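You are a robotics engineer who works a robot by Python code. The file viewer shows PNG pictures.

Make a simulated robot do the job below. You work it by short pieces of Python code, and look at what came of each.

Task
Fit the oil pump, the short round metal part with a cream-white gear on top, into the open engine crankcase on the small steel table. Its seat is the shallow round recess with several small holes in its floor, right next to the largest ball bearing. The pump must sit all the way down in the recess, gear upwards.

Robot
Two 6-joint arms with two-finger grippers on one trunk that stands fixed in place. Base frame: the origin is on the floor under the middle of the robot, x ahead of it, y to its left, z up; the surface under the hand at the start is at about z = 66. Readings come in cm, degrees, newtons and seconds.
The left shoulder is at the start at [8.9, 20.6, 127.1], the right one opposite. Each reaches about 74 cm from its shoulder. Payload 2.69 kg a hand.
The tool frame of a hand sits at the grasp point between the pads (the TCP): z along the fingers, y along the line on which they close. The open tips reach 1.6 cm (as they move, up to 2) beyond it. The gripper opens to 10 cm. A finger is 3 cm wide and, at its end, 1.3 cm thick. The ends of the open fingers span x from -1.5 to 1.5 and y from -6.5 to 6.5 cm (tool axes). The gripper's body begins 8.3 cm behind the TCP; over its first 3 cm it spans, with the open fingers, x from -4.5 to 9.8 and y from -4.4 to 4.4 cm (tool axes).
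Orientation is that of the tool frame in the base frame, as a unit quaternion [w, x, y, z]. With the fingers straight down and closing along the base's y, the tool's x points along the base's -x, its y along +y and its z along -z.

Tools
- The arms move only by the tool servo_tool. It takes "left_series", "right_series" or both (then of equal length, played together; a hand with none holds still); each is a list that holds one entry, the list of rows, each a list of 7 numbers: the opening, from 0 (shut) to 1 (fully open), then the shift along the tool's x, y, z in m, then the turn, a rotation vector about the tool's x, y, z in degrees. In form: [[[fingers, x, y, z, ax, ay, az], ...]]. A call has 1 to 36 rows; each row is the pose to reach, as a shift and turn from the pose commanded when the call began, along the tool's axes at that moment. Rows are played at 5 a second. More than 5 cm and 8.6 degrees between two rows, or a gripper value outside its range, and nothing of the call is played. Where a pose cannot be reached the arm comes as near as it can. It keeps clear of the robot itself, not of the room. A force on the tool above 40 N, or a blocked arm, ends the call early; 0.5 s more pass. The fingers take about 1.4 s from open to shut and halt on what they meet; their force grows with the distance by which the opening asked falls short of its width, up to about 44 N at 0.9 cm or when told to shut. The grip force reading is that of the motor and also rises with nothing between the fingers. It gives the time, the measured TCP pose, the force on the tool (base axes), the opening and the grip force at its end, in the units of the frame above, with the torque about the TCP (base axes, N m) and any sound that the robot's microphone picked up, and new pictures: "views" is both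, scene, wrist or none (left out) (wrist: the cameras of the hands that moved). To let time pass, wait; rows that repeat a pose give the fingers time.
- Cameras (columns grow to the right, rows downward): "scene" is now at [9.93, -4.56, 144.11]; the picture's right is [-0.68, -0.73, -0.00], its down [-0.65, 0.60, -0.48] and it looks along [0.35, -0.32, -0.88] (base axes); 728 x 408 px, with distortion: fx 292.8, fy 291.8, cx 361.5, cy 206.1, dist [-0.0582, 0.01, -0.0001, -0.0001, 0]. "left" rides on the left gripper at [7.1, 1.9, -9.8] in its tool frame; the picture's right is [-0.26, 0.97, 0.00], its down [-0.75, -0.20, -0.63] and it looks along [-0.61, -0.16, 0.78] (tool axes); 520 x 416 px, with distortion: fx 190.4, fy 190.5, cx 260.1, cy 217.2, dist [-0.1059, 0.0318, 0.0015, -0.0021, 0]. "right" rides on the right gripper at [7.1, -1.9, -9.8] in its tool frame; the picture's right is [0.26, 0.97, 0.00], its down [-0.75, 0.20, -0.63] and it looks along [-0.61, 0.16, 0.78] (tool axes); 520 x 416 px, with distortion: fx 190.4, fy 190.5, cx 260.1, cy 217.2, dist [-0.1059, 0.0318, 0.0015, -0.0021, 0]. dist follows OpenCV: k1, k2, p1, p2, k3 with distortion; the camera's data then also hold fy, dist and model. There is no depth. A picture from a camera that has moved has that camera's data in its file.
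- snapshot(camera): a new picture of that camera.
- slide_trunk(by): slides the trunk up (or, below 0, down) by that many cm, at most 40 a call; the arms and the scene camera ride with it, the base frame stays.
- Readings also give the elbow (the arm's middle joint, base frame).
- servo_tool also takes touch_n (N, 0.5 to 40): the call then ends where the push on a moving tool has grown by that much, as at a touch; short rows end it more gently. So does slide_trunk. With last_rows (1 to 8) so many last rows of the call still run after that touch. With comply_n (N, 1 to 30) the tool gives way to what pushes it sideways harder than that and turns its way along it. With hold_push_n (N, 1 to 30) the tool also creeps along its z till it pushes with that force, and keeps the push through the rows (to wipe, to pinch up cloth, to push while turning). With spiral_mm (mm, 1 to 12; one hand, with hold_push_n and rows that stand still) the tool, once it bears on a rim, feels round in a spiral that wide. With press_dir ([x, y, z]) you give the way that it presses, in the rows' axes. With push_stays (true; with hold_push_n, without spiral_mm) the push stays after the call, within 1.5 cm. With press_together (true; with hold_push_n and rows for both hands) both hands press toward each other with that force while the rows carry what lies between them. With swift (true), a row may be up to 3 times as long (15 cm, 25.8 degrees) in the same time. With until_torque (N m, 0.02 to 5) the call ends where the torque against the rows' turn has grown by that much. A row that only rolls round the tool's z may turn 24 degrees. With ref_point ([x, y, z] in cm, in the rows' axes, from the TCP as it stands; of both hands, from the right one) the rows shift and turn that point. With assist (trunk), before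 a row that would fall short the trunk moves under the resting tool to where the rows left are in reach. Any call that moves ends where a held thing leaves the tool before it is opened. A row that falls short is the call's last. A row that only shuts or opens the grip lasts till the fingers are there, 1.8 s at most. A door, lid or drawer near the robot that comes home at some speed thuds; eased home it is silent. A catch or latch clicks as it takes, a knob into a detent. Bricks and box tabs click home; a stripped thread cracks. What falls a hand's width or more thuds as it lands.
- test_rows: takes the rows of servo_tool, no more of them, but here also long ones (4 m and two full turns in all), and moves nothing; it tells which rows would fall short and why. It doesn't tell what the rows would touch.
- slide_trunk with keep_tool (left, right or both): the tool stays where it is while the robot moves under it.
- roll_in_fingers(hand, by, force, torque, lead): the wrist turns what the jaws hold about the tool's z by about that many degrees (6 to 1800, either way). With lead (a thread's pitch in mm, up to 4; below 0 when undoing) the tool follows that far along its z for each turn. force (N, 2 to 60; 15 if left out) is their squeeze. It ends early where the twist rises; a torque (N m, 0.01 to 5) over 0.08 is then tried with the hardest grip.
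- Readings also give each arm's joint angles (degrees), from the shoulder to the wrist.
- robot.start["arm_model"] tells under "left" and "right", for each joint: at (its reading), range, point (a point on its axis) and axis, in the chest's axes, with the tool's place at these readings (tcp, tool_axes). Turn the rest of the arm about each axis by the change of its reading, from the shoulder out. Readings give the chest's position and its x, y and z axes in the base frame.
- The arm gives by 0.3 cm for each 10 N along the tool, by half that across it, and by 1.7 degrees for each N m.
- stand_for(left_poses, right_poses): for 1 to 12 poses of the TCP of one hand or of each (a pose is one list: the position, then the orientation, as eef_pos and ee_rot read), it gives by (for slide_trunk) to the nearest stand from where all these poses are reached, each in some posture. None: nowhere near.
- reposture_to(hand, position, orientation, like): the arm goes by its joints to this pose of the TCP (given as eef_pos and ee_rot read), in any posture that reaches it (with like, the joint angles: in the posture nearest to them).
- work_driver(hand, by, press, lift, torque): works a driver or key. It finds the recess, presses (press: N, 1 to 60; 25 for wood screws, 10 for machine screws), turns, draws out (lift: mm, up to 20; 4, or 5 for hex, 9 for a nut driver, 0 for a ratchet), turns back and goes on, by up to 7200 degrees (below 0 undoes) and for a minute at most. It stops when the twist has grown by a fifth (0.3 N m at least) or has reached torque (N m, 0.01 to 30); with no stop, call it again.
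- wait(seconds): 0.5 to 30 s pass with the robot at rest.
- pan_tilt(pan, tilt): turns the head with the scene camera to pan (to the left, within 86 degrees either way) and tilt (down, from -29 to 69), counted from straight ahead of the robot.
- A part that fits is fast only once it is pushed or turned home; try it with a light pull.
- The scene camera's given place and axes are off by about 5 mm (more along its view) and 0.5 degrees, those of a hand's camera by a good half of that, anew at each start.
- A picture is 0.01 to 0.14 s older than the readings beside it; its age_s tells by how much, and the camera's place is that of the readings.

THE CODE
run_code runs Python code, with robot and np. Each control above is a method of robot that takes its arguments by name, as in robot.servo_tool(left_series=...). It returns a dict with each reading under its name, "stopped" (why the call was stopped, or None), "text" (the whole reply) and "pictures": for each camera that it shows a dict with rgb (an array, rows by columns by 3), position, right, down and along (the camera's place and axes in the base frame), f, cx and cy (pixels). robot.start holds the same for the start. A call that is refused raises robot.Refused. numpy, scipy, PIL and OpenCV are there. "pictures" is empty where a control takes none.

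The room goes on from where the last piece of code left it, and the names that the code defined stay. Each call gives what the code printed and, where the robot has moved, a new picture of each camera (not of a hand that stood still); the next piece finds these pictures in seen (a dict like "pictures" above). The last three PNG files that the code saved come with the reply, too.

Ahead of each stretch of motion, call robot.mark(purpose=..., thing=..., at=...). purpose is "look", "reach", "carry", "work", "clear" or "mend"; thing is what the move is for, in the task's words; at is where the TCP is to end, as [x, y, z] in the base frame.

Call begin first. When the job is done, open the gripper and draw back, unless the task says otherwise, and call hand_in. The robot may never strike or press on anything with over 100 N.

Request:
begin()

```text
The code runs in /workdir/runs/start0.
time_s: 0.0
left_eef_pos: [51.67, -8.56, 114.01]
left_ee_rot: [0.0, 0.0, 1.0, 0.0]
left_wrist_force: [0.1, 0.3, -0.8]
left_ft_torque: [-0.03, -0.03, 0.01]
left_grip_width: 10.02
left_finger_force: 0.0
left_joint angles: [95.9, -6.9, 0.0, 22.8, -160.7, 109.9, -147.9]
left_elbow: [34.77, 7.75, 128.99]
right_eef_pos: [24.15, -34.23, 100.95]
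right_ee_rot: [0.0, 0.0, 1.0, 0.0]
right_wrist_force: [-0.4, 0.5, 0.2]
right_ft_torque: [0.0, 0.03, 0.0]
right_grip_width: 10.02
right_finger_force: 0.1
right_joint angles: [-16.3, 98.0, 0.0, 129.5, -93.5, 72.6, -143.8]
right_elbow: [7.83, -49.86, 128.53]
trunk travel left (down, up): [-80.9, 13.1]
chest position: [0.02, -0.04, 125.15]
chest axes: [[1.0, 0.0, -0.0001], [0.0, 1.0, 0.0002], [0.0001, -0.0002, 1.0]]
head pan, tilt: [-42.7, 61.4]
at 0 s; pictures: scene, right, left
```

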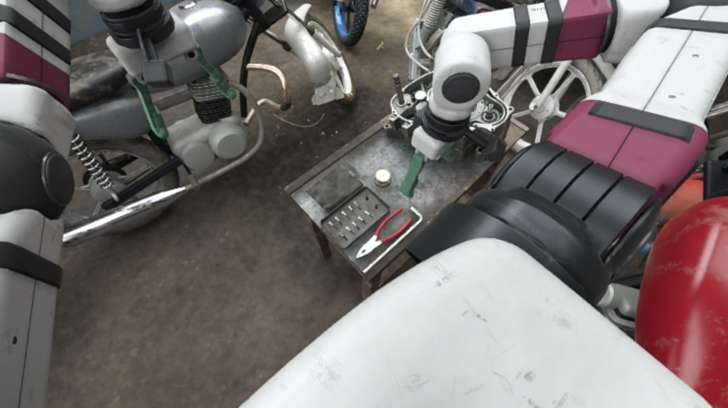

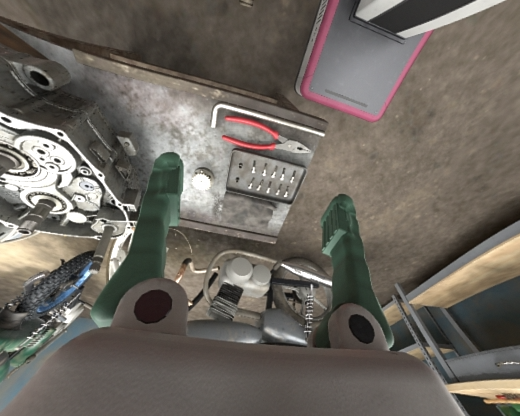

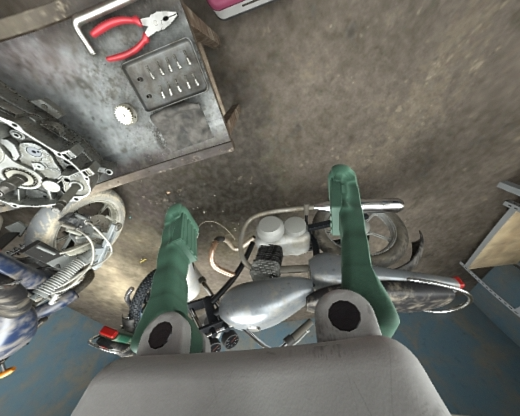

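```python
import cv2, json
from PIL import Image
S=robot.start
print({k:v for k,v in S.items() if k not in('pictures','arm_model','text')})
for c,p in S['pictures'].items():
    print(c,{k:v for k,v in p.items() if k!='rgb'})
print(json.dumps(S['arm_model'],default=str))
def crop(p,box,s,name):
    im=Image.fromarray(p['rgb']).crop(box); im=im.resize((im.width*s,im.height*s),Image.LANCZOS); im.save(name)
P=S['pictures']
crop(P['scene'],(280,40,560,290),4,'a.png')
crop(P['right'],(0,60,260,270),4,'b.png')
crop(P['left'],(0,40,220,240),4,'c.png')
```

```text
{'stopped': None, 'time_s': 0.0, 'left_eef_pos': [51.67, -8.56, 114.01], 'left_ee_rot': [0.0, 0.0, 1.0, 0.0], 'left_wrist_force': [0.1, 0.3, -0.8], 'left_ft_torque': [-0.03, -0.03, 0.01], 'left_grip_width': 10.02, 'left_finger_force': 0.0, 'left_joint angles': [95.9, -6.9, 0.0, 22.8, -160.7, 109.9, -147.9], 'left_elbow': [34.77, 7.75, 128.99], 'right_eef_pos': [24.15, -34.23, 100.95], 'right_ee_rot': [0.0, 0.0, 1.0, 0.0], 'right_wrist_force': [-0.4, 0.5, 0.2], 'right_ft_torque': [0.0, 0.03, 0.0], 'right_grip_width': 10.02, 'right_finger_force': 0.1, 'right_joint angles': [-16.3, 98.0, 0.0, 129.5, -93.5, 72.6, -143.8], 'right_elbow': [7.83, -49.86, 128.53], 'trunk travel left (down, up)': [-80.9, 13.1], 'chest position': [0.02, -0.04, 125.15], 'chest axes': [[1.0, 0.0, -0.0001], [0.0, 1.0, 0.0002], [0.0001, -0.0002, 1.0]], 'head pan, tilt': [-42.7, 61.4]}
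scene {'position': array([  9.93,  -4.56, 144.11]), 'right': array([-6.78e-01, -7.35e-01, -1.00e-04]), 'down': array([-0.6454,  0.5954, -0.4784]), 'along': array([ 0.3517, -0.3243, -0.8781]), 'f': 292.8, 'cx': 361.5, 'cy': 206.1, 'fy': 291.8, 'dist': array([-0.0582,  0.01  , -0.0001, -0.0001,  0.    ]), 'model': 'radial', 'age_s': 0.038}
right {'position': array([ 16.97, -36.16, 110.85]), 'right': array([-2.572e-01,  9.664e-01,  5.000e-04]), 'down': array([0.7505, 0.1993, 0.6301]), 'along': array([ 0.6088,  0.1624, -0.7765]), 'f': 190.4, 'cx': 260.1, 'cy': 217.2, 'fy': 190.5, 'dist': array([-0.1059,  0.0318,  0.0015, -0.0021,  0.    ]), 'model': 'radial', 'age_s': 0.035}
left {'position': array([ 44.61,  -6.55, 123.75]), 'right': array([ 2.570e-01,  9.664e-01, -2.000e-04]), 'down': array([ 0.7505, -0.1995,  0.6301]), 'along': array([ 0.6089, -0.162 , -0.7766]), 'f': 190.4, 'cx': 260.1, 'cy': 217.2, 'fy': 190.5, 'dist': array([-0.1059,  0.0318,  0.0015, -0.0021,  0.    ]), 'model': 'radial', 'age_s': 0.045}
{"left": {"at": [95.92, -6.9, 0.0, 22.82, -160.75, 109.87, -147.9], "range": [[-66.0, 170.0], [-23.0, 147.0], [0.0, 0.0], [2.0, 144.0], [-164.0, 164.0], [-115.0, 115.0], [-172.0, 172.0]], "point": [[6.98, 14.83, 0.0], [8.87, 20.63, 2.0], [16.71, 17.03, 1.74], [34.71, 7.81, 3.74], [41.94, 4.35, 3.86], [51.67, -8.46, 9.31], [51.68, -8.46, 3.81]], "axis": [[0.0, -0.9554, -0.2953], [-0.1032, -0.2937, 0.9503], [0.0, 0.0, 0.0], [-0.4059, -0.8598, -0.3098], [-0.797, 0.499, -0.3404], [0.5307, 0.8476, -0.0002], [-0.0004, 0.0005, 1.0]], "slides": [false, false, false, false, false, false, false], "tcp": [51.68, -8.47, -11.19], "tool_axes": [[-1.0, -0.0008, -0.0004], [-0.0008, 1.0, -0.0005], [0.0004, -0.0005, -1.0]]}, "right": {"at": [-16.33, 97.97, 0.0, 129.47, -93.55, 72.58, -143.75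], "range": [[-66.0, 170.0], [-23.0, 147.0], [0.0, 0.0], [2.0, 144.0], [-164.0, 164.0], [-115.0, 115.0], [-172.0, 172.0]], "point": [[6.98, -14.77, 0.01], [6.45, -21.17, 0.08], [6.06, -29.7, 1.34], [7.79, -49.83, 3.52], [15.17, -47.83, 1.1], [24.12, -34.22, -3.69], [24.12, -34.22, -9.19]], "axis": [[0.0, -0.9553, 0.2957], [-0.9597, 0.0832, 0.2685], [0.0, 0.0, 0.0], [0.2774, 0.1272, 0.9523], [0.7695, 0.5641, -0.2995], [-0.5913, 0.8065, -0.0004], [0.0001, -0.0004, -1.0]], "slides": [false, false, false, false, false, false, false], "tcp": [24.13, -34.22, -24.19], "tool_axes": [[-1.0, -0.0001, -0.0001], [-0.0001, 1.0, -0.0004], [0.0001, -0.0004, -1.0]]}}
at 0 s; pictures: a.png, b.png, c.png
```

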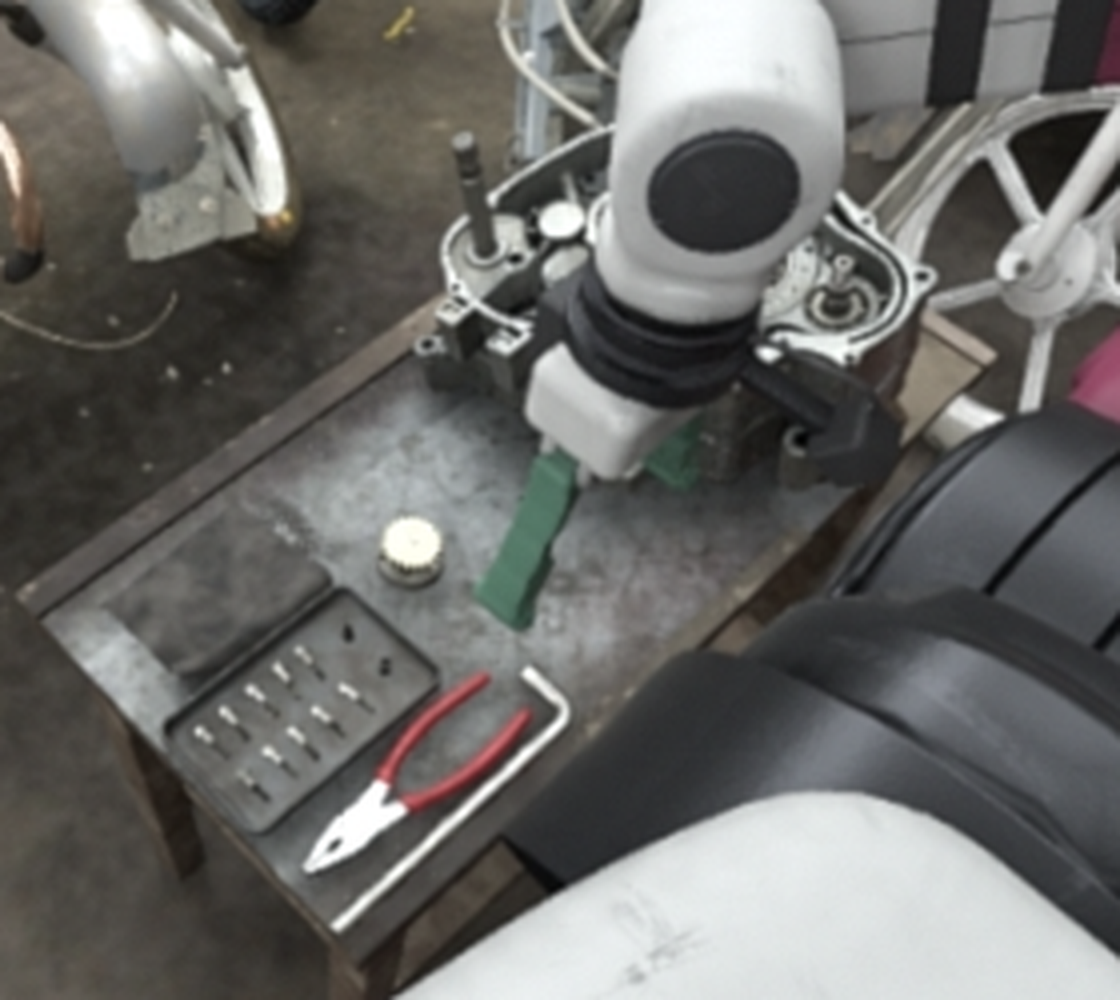

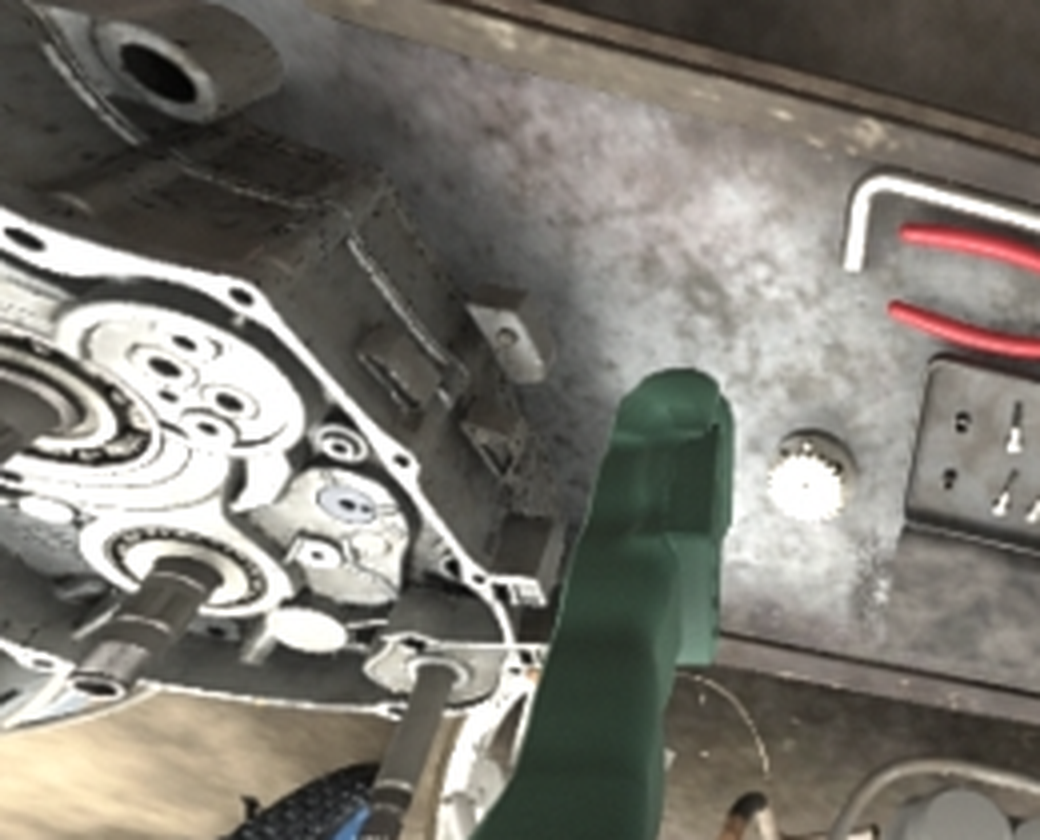

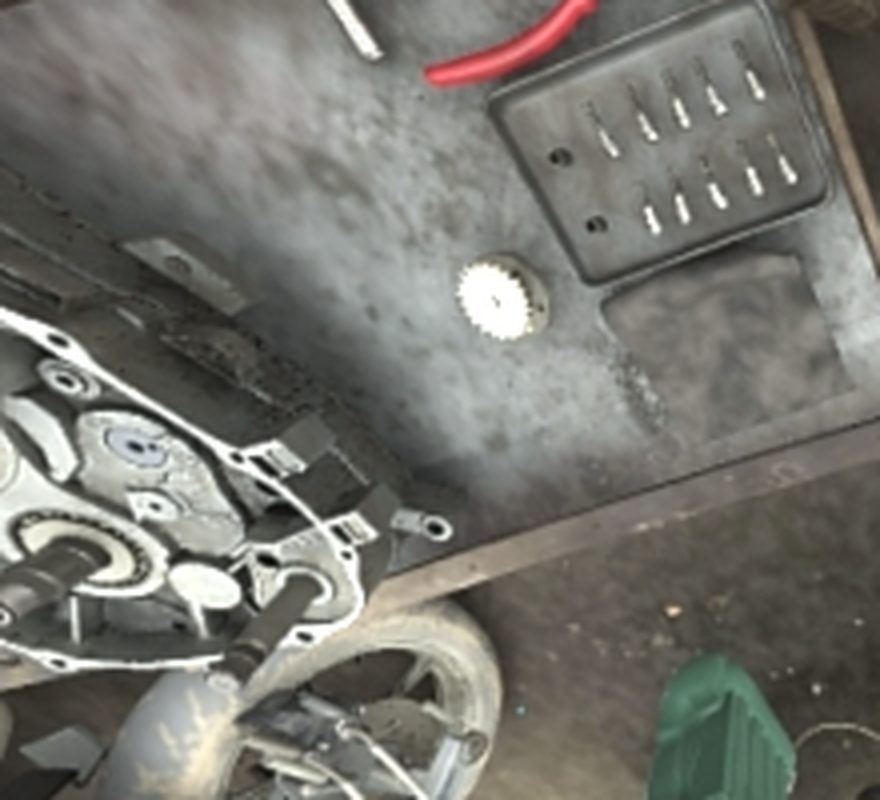

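```python
from scipy.spatial.transform import Rotation as Rot
def K(p): return np.array([[p['f'],0,p['cx']],[0,p['fy'],p['cy']],[0,0,1.]])
def Rc(p):
    R=np.array([p['right'],p['down'],p['along']],float).T
    U,_,V=np.linalg.svd(R); return U@V
def ray(p,uv):
    n=cv2.undistortPointsIter(np.array([[uv]],float),K(p),np.array(p['dist'],float),None,None,(3,100,1e-9))[0,0]
    d=Rc(p)@np.array([n[0],n[1],1]); return np.array(p['position'],float),d/np.linalg.norm(d)
def proj(p,X):
    X=np.atleast_2d(np.array(X,float)); Y=(X-np.array(p['position']))@Rc(p)
    return cv2.projectPoints(Y,np.zeros(3),np.zeros(3),K(p),np.array(p['dist'],float))[0][:,0]
def tri(obs):
    A=np.zeros((3,3));b=np.zeros(3);rs=[ray(p,uv) for p,uv in obs]
    for o,d in rs:
        M=np.eye(3)-np.outer(d,d);A+=M;b+=M@o
    X=np.linalg.solve(A,b)
    return X.round(2),[round(float(np.linalg.norm(np.cross(X-o,d))),2) for o,d in rs]
def onz(p,uv,z):
    o,d=ray(p,uv); return (o+d*(z-o[2])/d[2]).round(2)
def cu(box,s,x,y): return (box[0]+x/s-0.5,box[1]+y/s-0.5)
sc=lambda x,y:(P['scene'],cu((280,40),4,x,y))
ri=lambda x,y:(P['right'],cu((0,60),4,x,y))
le=lambda x,y:(P['left'],cu((0,40),4,x,y))
print('pump top',tri([sc(411,541),ri(806,485),le(495,301)]))
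print('white disc',tri([sc(561,220),ri(306,630),le(204,586)]))
print('shaft top',tri([sc(463,141),le(222,682)]))
print('blue hole',tri([ri(347,504),le(137,446)]))
print('boss',tri([ri(340,443),le(68,379)]))
print('rim hole',tri([ri(403,460),le(58,341)]))
print('main shaft top',tri([ri(98,688),le(2,615)]))
print('hex key end',tri([sc(527,671),ri(854,268),le(376,55)]))
print('plier end',tri([sc(486,679),ri(892,306),le(428,76)]))
for z in (72,74,76,78): print(z,onz(*ri(190,380),z))
crop(P['right'],(0,115,110,205),9,'a.png')
crop(P['right'],(180,158,224,202),18,'b.png')
crop(P['scene'],(365,160,401,196),22,'c.png')
```

```text
pump top (array([ 43.5 , -44.88,  68.19]), [0.63, 0.63, 0.15])
white disc (array([ 53.05, -70.58,  79.11]), [0.49, 0.35, 0.21])
shaft top (array([ 56.16, -60.16,  90.2 ]), [0.04, 0.04])
blue hole (array([ 44.13, -66.91,  77.62]), [0.12, 0.12])
boss (array([ 40.2 , -65.97,  77.94]), [0.18, 0.18])
rim hole (array([ 38.87, -61.2 ,  80.22]), [0.23, 0.23])
main shaft top (array([ 49.99, -72.69,  87.08]), [0.07, 0.07])
hex key end (array([ 30.07, -43.79,  66.51]), [0.47, 0.63, 0.17])
plier end (array([ 31.66, -41.33,  66.51]), [0.52, 0.64, 0.31])
72 [ 42.11 -78.17  72.  ]
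74 [ 40.81 -76.01  74.  ]
76 [ 39.52 -73.85  76.  ]
78 [ 38.22 -71.68  78.  ]
at 0 s; pictures: a.png, b.png, c.png
```

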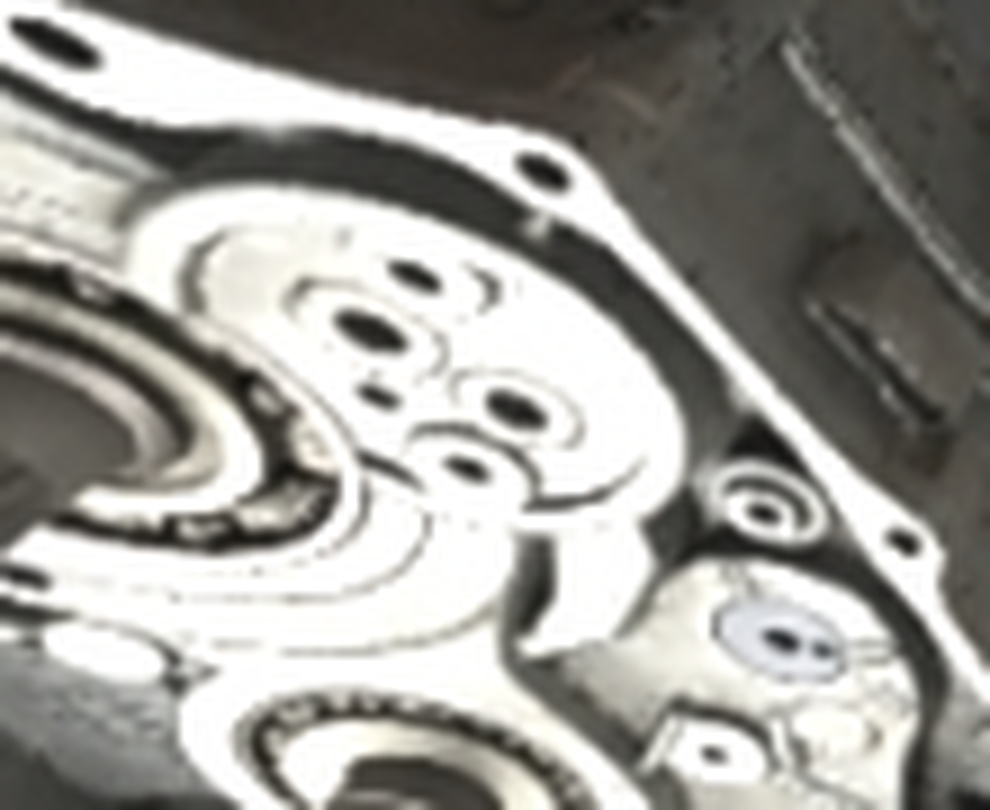

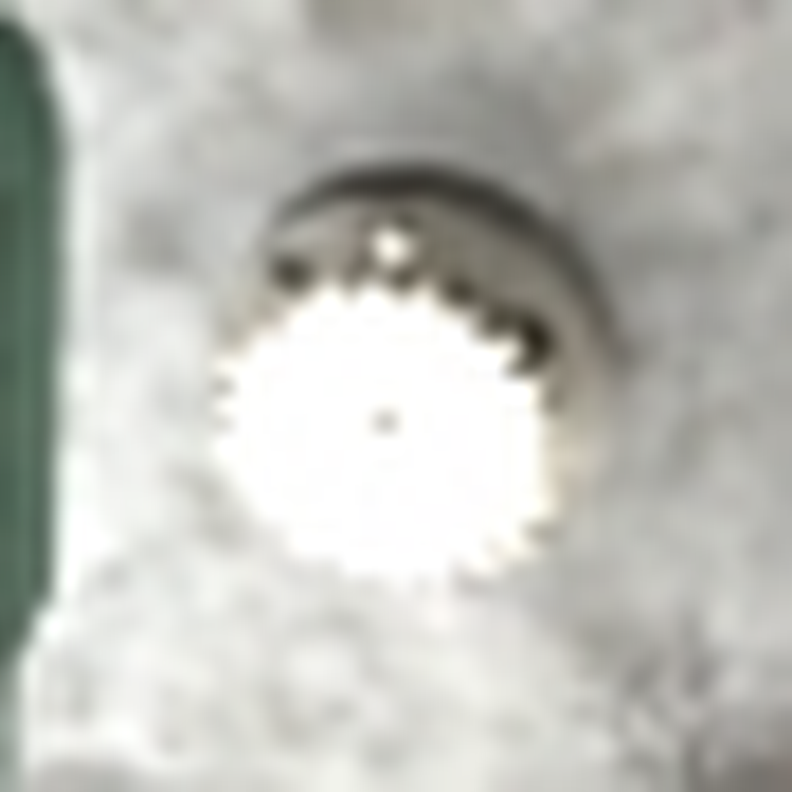

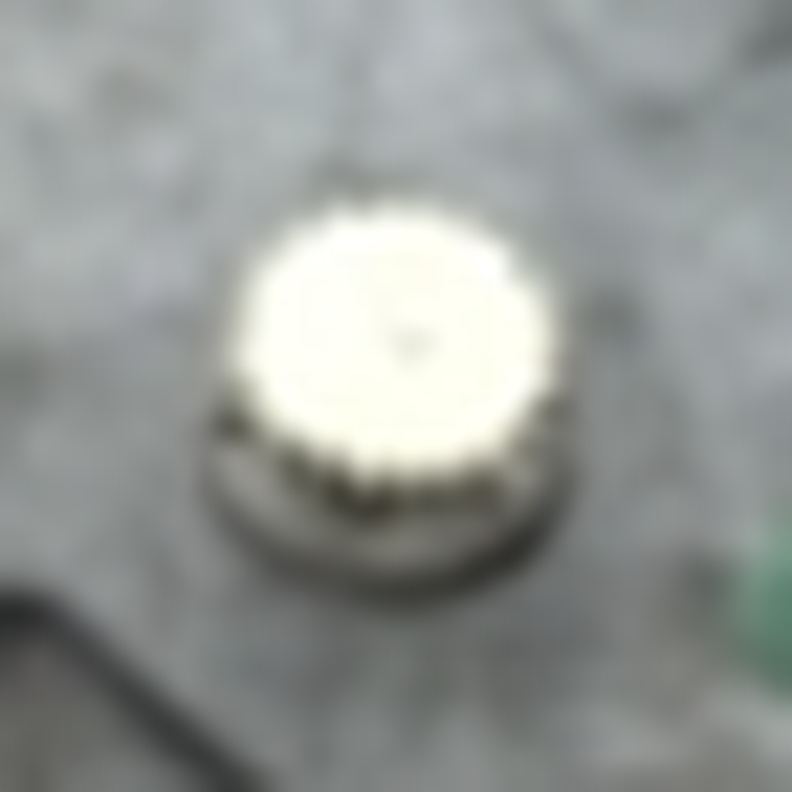

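```python
R0=np.array([[-1,0,0],[0,1,0],[0,0,-1.]])
def Rtool(yaw,lean,roll=0):
    # yaw about base z; lean>0: fingers point toward the tool's -x (away from camera side)
    return Rot.from_euler('z',yaw,degrees=True).as_matrix()@R0@Rot.from_euler('y',-lean,degrees=True).as_matrix()@Rot.from_euler('x',roll,degrees=True).as_matrix()
def quat(R):
    q=Rot.from_matrix(R).as_quat(); return [float(q[3]),float(q[0]),float(q[1]),float(q[2])]
def q2R(q): return Rot.from_quat([q[1],q[2],q[3],q[0]]).as_matrix()
print(Rtool(-60,20).round(2))
for yaw in (-30,-45,-60,-75,-90):
  for lean in (0,10,15,20,25,30):
    r=robot.stand_for(right_poses=[[38.3,-71.8,80.5]+quat(Rtool(yaw,lean))])
    print(yaw,lean,{k:v for k,v in r.items() if k in('by',)}, r['text'][:150] if lean==0 else '')
```

```text
[[-0.47  0.87  0.17]
 [ 0.81  0.5  -0.3 ]
 [-0.34  0.   -0.94]]
-30 0 {'by': None} by: None
-30 10 {'by': None} 
-30 15 {'by': None} 
-30 20 {'by': None} 
-30 25 {'by': None} 
-30 30 {'by': -30.0} 
-45 0 {'by': None} by: None
-45 10 {'by': None} 
-45 15 {'by': None} 
-45 20 {'by': None} 
-45 25 {'by': None} 
-45 30 {'by': -20.0} 
-60 0 {'by': None} by: None
-60 10 {'by': None} 
-60 15 {'by': None} 
-60 20 {'by': None} 
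-60 25 {'by': None} 
-60 30 {'by': -20.0} 
-75 0 {'by': None} by: None
-75 10 {'by': None} 
-75 15 {'by': None} 
-75 20 {'by': None} 
-75 25 {'by': None} 
-75 30 {'by': -20.0} 
-90 0 {'by': None} by: None
-90 10 {'by': None} 
-90 15 {'by': None} 
-90 20 {'by': None} 
-90 25 {'by': None} 
-90 30 {'by': None}
at 0 s; pictures: scene
```

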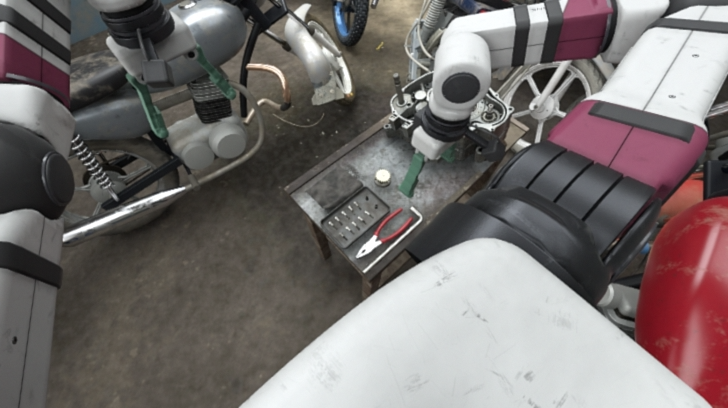

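```python
from scipy.optimize import least_squares
AM=S['arm_model']['right']
def fk(q,chest_z=125.15,allp=False):
    pts=np.array(AM['point'],float);ax=np.array(AM['axis'],float);t=np.array(AM['tcp'],float);R=np.array(AM['tool_axes'],float).T
    for i in range(7):
        if i==2: continue
        Q=Rot.from_rotvec(ax[i]/np.linalg.norm(ax[i])*np.radians(q[i]-AM['at'][i])).as_matrix();o=pts[i].copy()
        pts[i+1:]=(pts[i+1:]-o)@Q.T+o; ax[i+1:]=ax[i+1:]@Q.T; t=Q@(t-o)+o; R=Q@R
    c=np.array([0.02,-0.04,chest_z])
    return (t+c,R,pts+c) if allp else (t+c,R)
idx=[0,1,3,4,5,6];rg=np.array(AM['range'])
def ik(p,R,cz,q0):
    def f(x):
        q=np.zeros(7);q[idx]=x;t,Q=fk(q,cz);return np.r_[t-p,20*Rot.from_matrix(Q@R.T).as_rotvec()]
    r=least_squares(f,np.clip(np.array(q0,float)[idx],rg[idx,0]+.1,rg[idx,1]-.1),bounds=(rg[idx,0],rg[idx,1]))
    q=np.zeros(7);q[idx]=r.x;return q.round(1),round(float(np.linalg.norm(r.fun)),2)
q0=S['right_joint angles']
for cz in (105,100,95):
  for lean in (20,25,30,35):
    q=q0
    for s in np.linspace(0,1,6)[1:]:
        q,e=ik(np.array(S['right_eef_pos'])*(1-s)+s*np.array([43.5,-45,68]),Rtool(-55*s,lean*s),125+(cz-125)*s,q)
    q2,e2=ik(np.array([38.3,-71.8,80.5]),Rtool(-60,lean),cz,q)
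    q3,e3=ik(np.array([38.3,-71.8,88.5]),Rtool(-60,lean),cz,q)
    print(cz,lean,q,e,q2,e2,e3)
def ortho(p,z,x0,x1,y0,y1,s):
    # picture up = +x, picture left = +y
    xs=x1-(np.arange(int((x1-x0)*s))+.5)/s; ys=y1-(np.arange(int((y1-y0)*s))+.5)/s
    X,Y=np.meshgrid(xs,ys,indexing='ij');uv=proj(p,np.c_[X.ravel(),Y.ravel(),np.full(X.size,z)]).reshape(*X.shape,2).astype(np.float32)
    return cv2.remap(p['rgb'],uv[...,0],uv[...,1],cv2.INTER_CUBIC)
def grid(im,x0,x1,y0,y1,s,st=5):
    im=im.copy()
    for x in range(int(np.ceil(x0/st))*st,int(x1)+1,st):
        for y in range(int(np.ceil(y0/st))*st,int(y1)+1,st):
            cv2.drawMarker(im,(int((y1-y)*s),int((x1-x)*s)),(255,0,0),0,6)
        cv2.putText(im,str(x),(2,int((x1-x)*s)+4),0,.45,(255,255,0))
    for y in range(int(np.ceil(y0/st))*st,int(y1)+1,st): cv2.putText(im,str(y),(int((y1-y)*s)-15,12),0,.45,(255,255,0))
    return im
b=(22,62,-92,-52,22)
for n,c in zip('abc',('right','left','scene')):
    Image.fromarray(grid(ortho(P[c],78.5,*b),*b)).save(n+'.png')
```

```text
105 20 [  13.    48.5    0.    84.  -148.1   86.6 -126.4] 0.0 [  29.3   75.     0.    24.4 -123.6   70.  -172. ] 0.68 0.6
105 25 [  11.    47.4    0.    88.6 -153.4   85.7 -123.8] 0.0 [  23.7   75.7    0.    30.5 -120.5   66.4 -168.9] 0.0 0.0
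105 30 [   9.1   45.9    0.    92.6 -159.2   84.8 -121.6] 0.0 [  15.6   77.1    0.    40.2 -118.4   61.8 -161.3] 0.0 0.0
105 35 [   7.2   44.8    0.    95.9 -164.    83.4 -120. ] 0.32 [   9.3   78.3    0.    47.7 -119.    56.8 -154. ] 0.0 0.0
100 20 [  15.1   54.2    0.    89.4 -142.4   93.3 -123.6] 0.0 [  33.    79.1    0.    26.2 -124.5   76.5 -172. ] 0.53 0.95
100 25 [  13.2   53.4    0.    94.1 -147.4   92.6 -121. ] 0.0 [  25.7   80.4    0.    33.5 -119.8   72.7 -167.8] 0.0 0.0
100 30 [  11.4   52.1    0.    98.4 -153.    92.  -119. ] 0.0 [  16.8   82.4    0.    42.8 -116.    67.4 -160.6] 0.0 0.0
100 35 [   9.6   50.5    0.   102.2 -159.1   91.6 -117.6] 0.0 [   9.5   84.3    0.    50.2 -114.8   61.5 -153.5] 0.0 0.0
95 20 [  18.4   59.9    0.    92.8 -136.4   99.1 -121.2] 0.0 [  38.2   82.7    0.    27.5 -127.1   82.5 -172. ] 0.7 1.61
95 25 [  16.6   59.4    0.    97.6 -140.9   98.4 -118.7] 0.0 [  31.5   84.     0.    33.2 -121.9   78.9 -169.1] 0.0 0.48
95 30 [  14.8   58.5    0.   102.  -146.1   98.1 -116.6] 0.0 [  21.    86.7    0.    42.7 -115.5   73.3 -161.8] 0.0 0.0
95 35 [  13.1   57.2    0.   106.2 -151.9   97.9 -115.1] 0.0 [  11.9   89.4    0.    50.2 -111.8   66.5 -154.8] 0.0 0.0
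at 0 s; pictures: a.png, b.png, c.png
```

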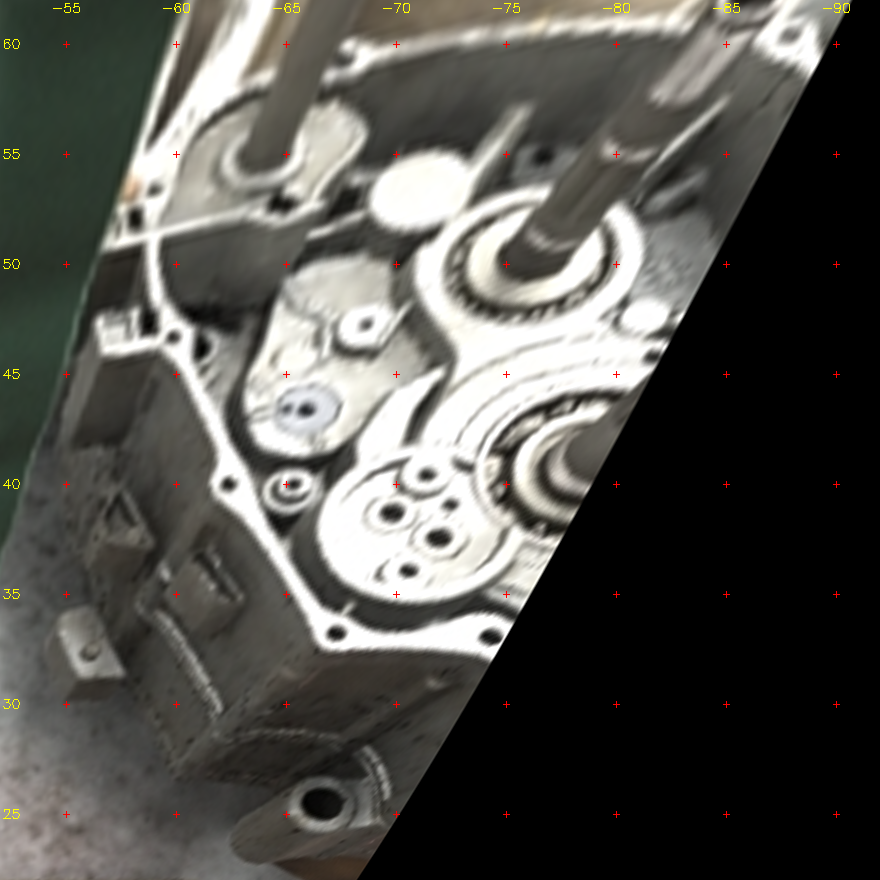

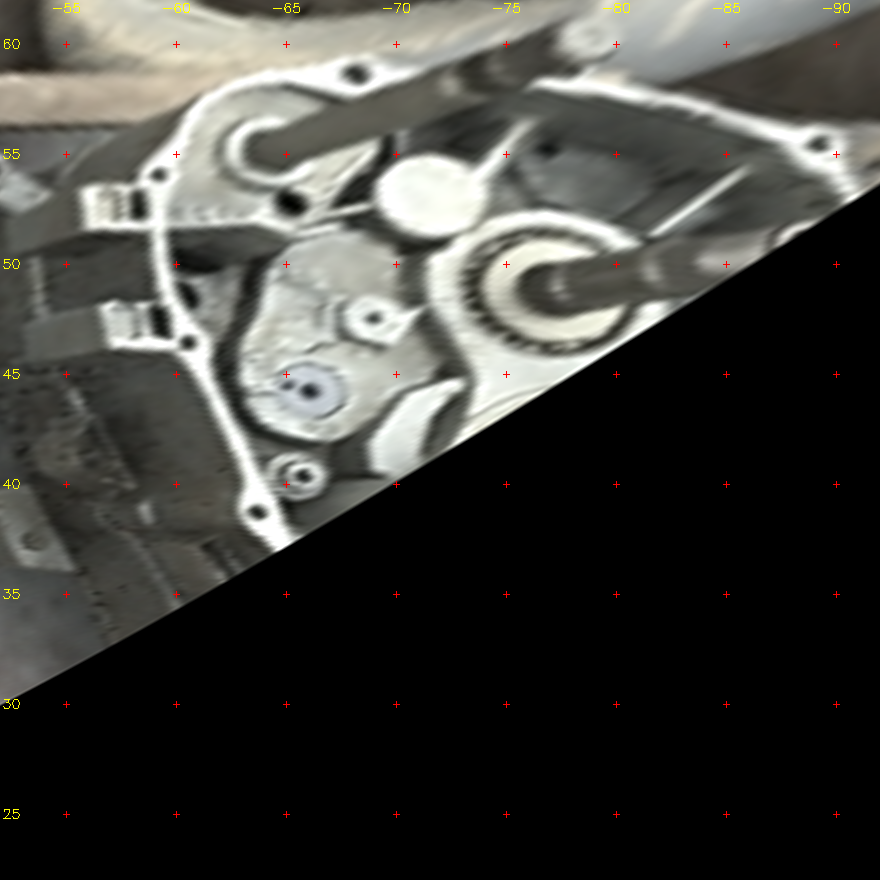

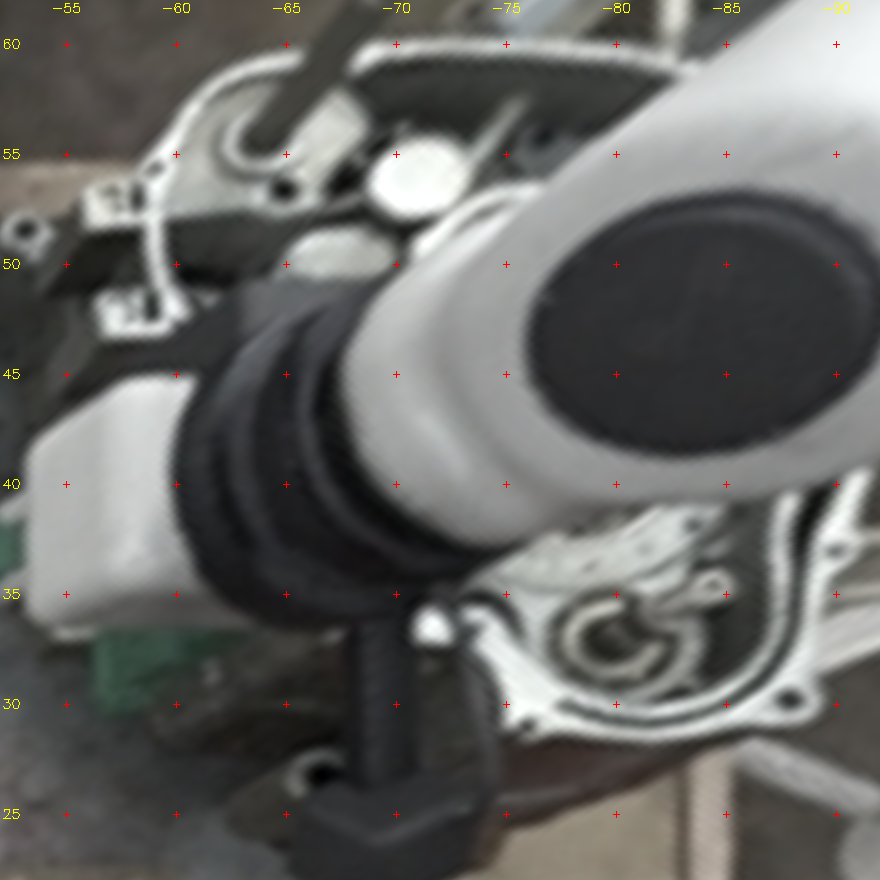

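```python
def Rtilt(n):
    n=np.array(n,float);n/=np.linalg.norm(n);a=np.cross([0,0,1],n);return Rot.from_rotvec(a/np.linalg.norm(a)*np.arcsin(np.linalg.norm(a))).as_matrix()
n0=np.array([.09,.32,.943]);seat0=np.array([38,-71,78.5])
for yaw in (-30,-45,-60,-75,-90):
  for lean in (0,8,15):
    cz=105;q=q0
    for s in np.linspace(0,1,4)[1:]:
        q,e=ik(np.array(S['right_eef_pos'])*(1-s)+s*np.array([43.5,-45,68]),Rtool(yaw*s,lean*s),125+(cz-125)*s,q)
    R=Rtilt(n0)@Rtool(yaw,lean)
    q2,e2=ik(seat0+2.5*n0,R,cz,q);q3,e3=ik(seat0+9*n0,R,cz,q)
    print(yaw,lean,q,e,q2,e2,e3,robot.stand_for(right_poses=[list(map(float,seat0+2.5*n0))+quat(R)])['by'])
Rt=q2R(S['right_ee_rot']);camR=Rt.T@Rc(P['right']);camT=np.array([7.1,-1.9,-9.8])
def fakecam(p,R):
    d=dict(P['right']);M=R@camR;d.update(position=np.array(p)+R@camT,right=M[:,0],down=M[:,1],along=M[:,2]);return d
for yaw in (-45,-60,-75,-90):
    print(yaw,[proj(fakecam([42,-43,z],Rtool(yaw,8)),[seat0,[43.5,-45,68]]).round().tolist() for z in (100,80,70)])
```

```text
-30 0 [  23.1   49.8    0.    60.4 -133.7   92.2 -165.5] 0.0 [  18.9   75.4    0.    53.8 -135.8   83.9 -172. ] 5.53 4.94 None
-30 8 [  16.9   51.1    0.    70.8 -133.6   86.3 -159.9] 0.0 [  14.    77.4    0.    56.7 -131.6   76.8 -172. ] 4.11 3.46 None
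-30 15 [  12.1   51.9    0.    78.4 -135.2   80.7 -155.3] 0.0 [   9.2   79.1    0.    58.9 -127.8   69.6 -172. ] 2.96 2.24 -20.0
-45 0 [  23.1   49.8    0.    60.4 -133.7   92.2 -150.5] 0.0 [  30.4   72.5    0.    38.1 -141.5   84.3 -172. ] 2.77 2.09 None
-45 8 [  17.8   50.3    0.    71.2 -136.3   88.2 -144.3] 0.0 [  25.4   74.     0.    42.2 -137.3   78.9 -172. ] 1.19 0.49 None
-45 15 [  13.8   50.4    0.    79.2 -140.3   84.8 -139.4] 0.0 [  20.1   75.5    0.    46.3 -133.2   73.1 -171.3] 0.0 0.0 -20.0
-60 0 [  23.1   49.8    0.    60.5 -133.7   92.3 -135.4] 0.0 [  46.9   70.4    0.    14.2 -151.3   78.2 -172. ] 0.62 0.0 None
-60 8 [  19.    49.5    0.    70.8 -138.8   90.4 -129.3] 0.0 [  32.2   72.2    0.    34.  -142.8   79.1 -163.2] 0.0 0.0 None
-60 15 [  16.    48.7    0.    78.6 -144.8   89.2 -124.6] 0.0 [  22.1   74.1    0.    47.2 -139.6   75.9 -154.6] 0.0 0.0 -20.0
-75 0 [  23.1   49.8    0.    60.5 -133.7   92.3 -120.4] 0.0 [  53.    70.2    0.     5.3 -155.2   74.1 -160.4] 0.45 0.0 None
-75 8 [  20.4   48.7    0.    69.7 -141.    92.5 -114.7] 0.0 [  34.1   71.3    0.    33.1 -146.5   80.2 -148. ] 0.0 0.0 None
-75 15 [  18.6   47.     0.    76.6 -148.5   93.4 -110.8] 0.0 [  25.4   72.3    0.    46.2 -146.    79.1 -139.5] 0.0 0.0 -20.0
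-90 0 [  23.1   49.8    0.    60.4 -133.7   92.3 -105.4] 0.0 [  53.    70.1    0.     5.3 -155.2   74.1 -145.4] 0.45 0.0 None
-90 8 [  22.    47.9    0.    67.9 -142.6   94.5 -100.5] 0.0 [  37.    70.3    0.    30.5 -150.5   80.9 -133.6] 0.0 0.0 None
-90 15 [  21.4   45.7    0.    73.5 -151.3   97.   -97.6] 0.0 [  29.8   70.3    0.    43.  -152.4   81.9 -125.8] 0.0 0.0 -30.0
-45 [[[130.0, 169.0], [261.0, 104.0]], [[49.0, 258.0], [255.0, 152.0]], [[-109.0, 389.0], [249.0, 213.0]]]
-60 [[[159.0, 194.0], [264.0, 105.0]], [[107.0, 282.0], [261.0, 154.0]], [[52.0, 371.0], [257.0, 214.0]]]
-75 [[[189.0, 212.0], [267.0, 105.0]], [[155.0, 298.0], [266.0, 154.0]], [[126.0, 374.0], [265.0, 215.0]]]
-90 [[[218.0, 223.0], [271.0, 104.0]], [[198.0, 308.0], [272.0, 153.0]], [[182.0, 378.0], [273.0, 213.0]]]
at 0 s; pictures: scene
```

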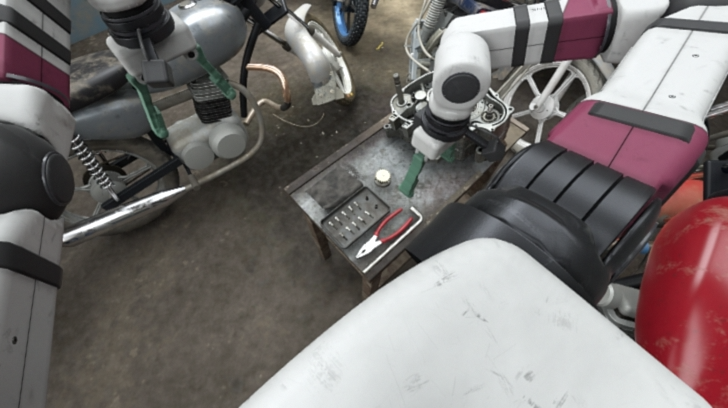

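```python
from scipy.spatial.transform import Slerp
from scipy.interpolate import PchipInterpolator
last=S
def cur(): return np.array(last['right_eef_pos'],float),q2R(last['right_ee_rot'])
def mkrows(wps,n,g0,base=None,ease=True):
    p0,Rb=base or cur()
    ps=np.array([p0]+[w[0] for w in wps],float);Rs=Rot.from_matrix([Rb]+[w[1] for w in wps]);gs=[g0]+[w[2] for w in wps]
    d=[max(np.linalg.norm(ps[i+1]-ps[i])/5,np.degrees((Rs[i+1]*Rs[i].inv()).magnitude())/8.6,1e-3) for i in range(len(wps))]
    u=np.r_[0,np.cumsum(d)];u/=u[-1];f=PchipInterpolator(u,ps);sl=Slerp(u,Rs);rows=[]
    for k in range(1,n+1):
        t=k/n;s=min(1,(0.35*t+0.65*(3*t*t-2*t**3)) if ease else t)
        rows.append([float(np.interp(s,u,gs))]+(Rb.T@(f(s)-p0)/100).tolist()+Rot.from_matrix(Rb.T@sl(s).as_matrix()).as_rotvec(degrees=True).tolist())
    return rows
def rep(r):
    global last;last=r
    print({k:v for k,v in r.items() if k.startswith('right') or k in('stopped','time_s','chest position') or 'sound' in k})
rows=mkrows([([42.5,-43,100],Rtool(-85,8),1)],15,1)
t=robot.test_rows(right_series=[rows]);print(t['text'])
```

```text
every row is in reach
at 0 s; pictures: scene
```

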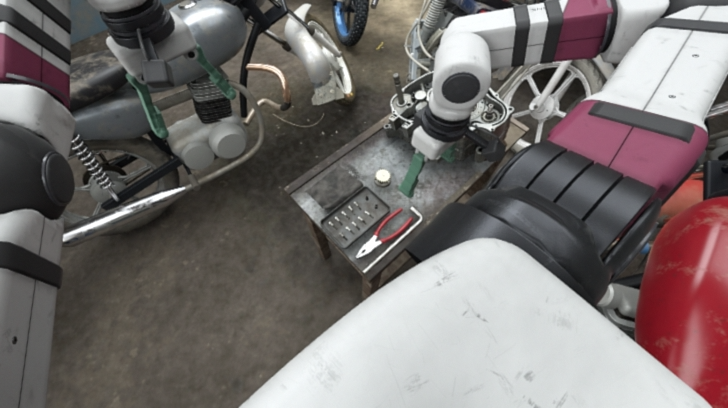

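```python
robot.mark(purpose="reach",thing="oil pump",at=[43.5,-45,68.3])
r=robot.servo_tool(right_series=[rows],views="both");rep(r);V1=r['pictures']
crop(V1['right'],(110,150,330,326),5,'a.png')
Image.fromarray(grid(ortho(V1['right'],78.5,*b),*b)).save('b.png')
crop(V1['scene'],(360,40,560,200),5,'c.png')
```

```text
{'stopped': None, 'time_s': 3.5, 'right_eef_pos': [42.43, -43.0, 99.86], 'right_ee_rot': [0.049, 0.672, 0.737, -0.046], 'right_wrist_force': [0.2, 0.7, -0.4], 'right_ft_torque': [-0.01, 0.01, 0.0], 'right_grip_width': 10.02, 'right_finger_force': 0.1, 'right_joint angles': [25.8, 58.6, 0.0, 84.7, -129.9, 111.4, -95.1], 'right_elbow': [19.75, -44.71, 113.57], "right joints allow a turn about the tool's z of": [260.0, -70.0], 'chest position': [0.03, -0.03, 125.15]}
at 4 s; pictures: scene, right, a.png, b.png, c.png
```

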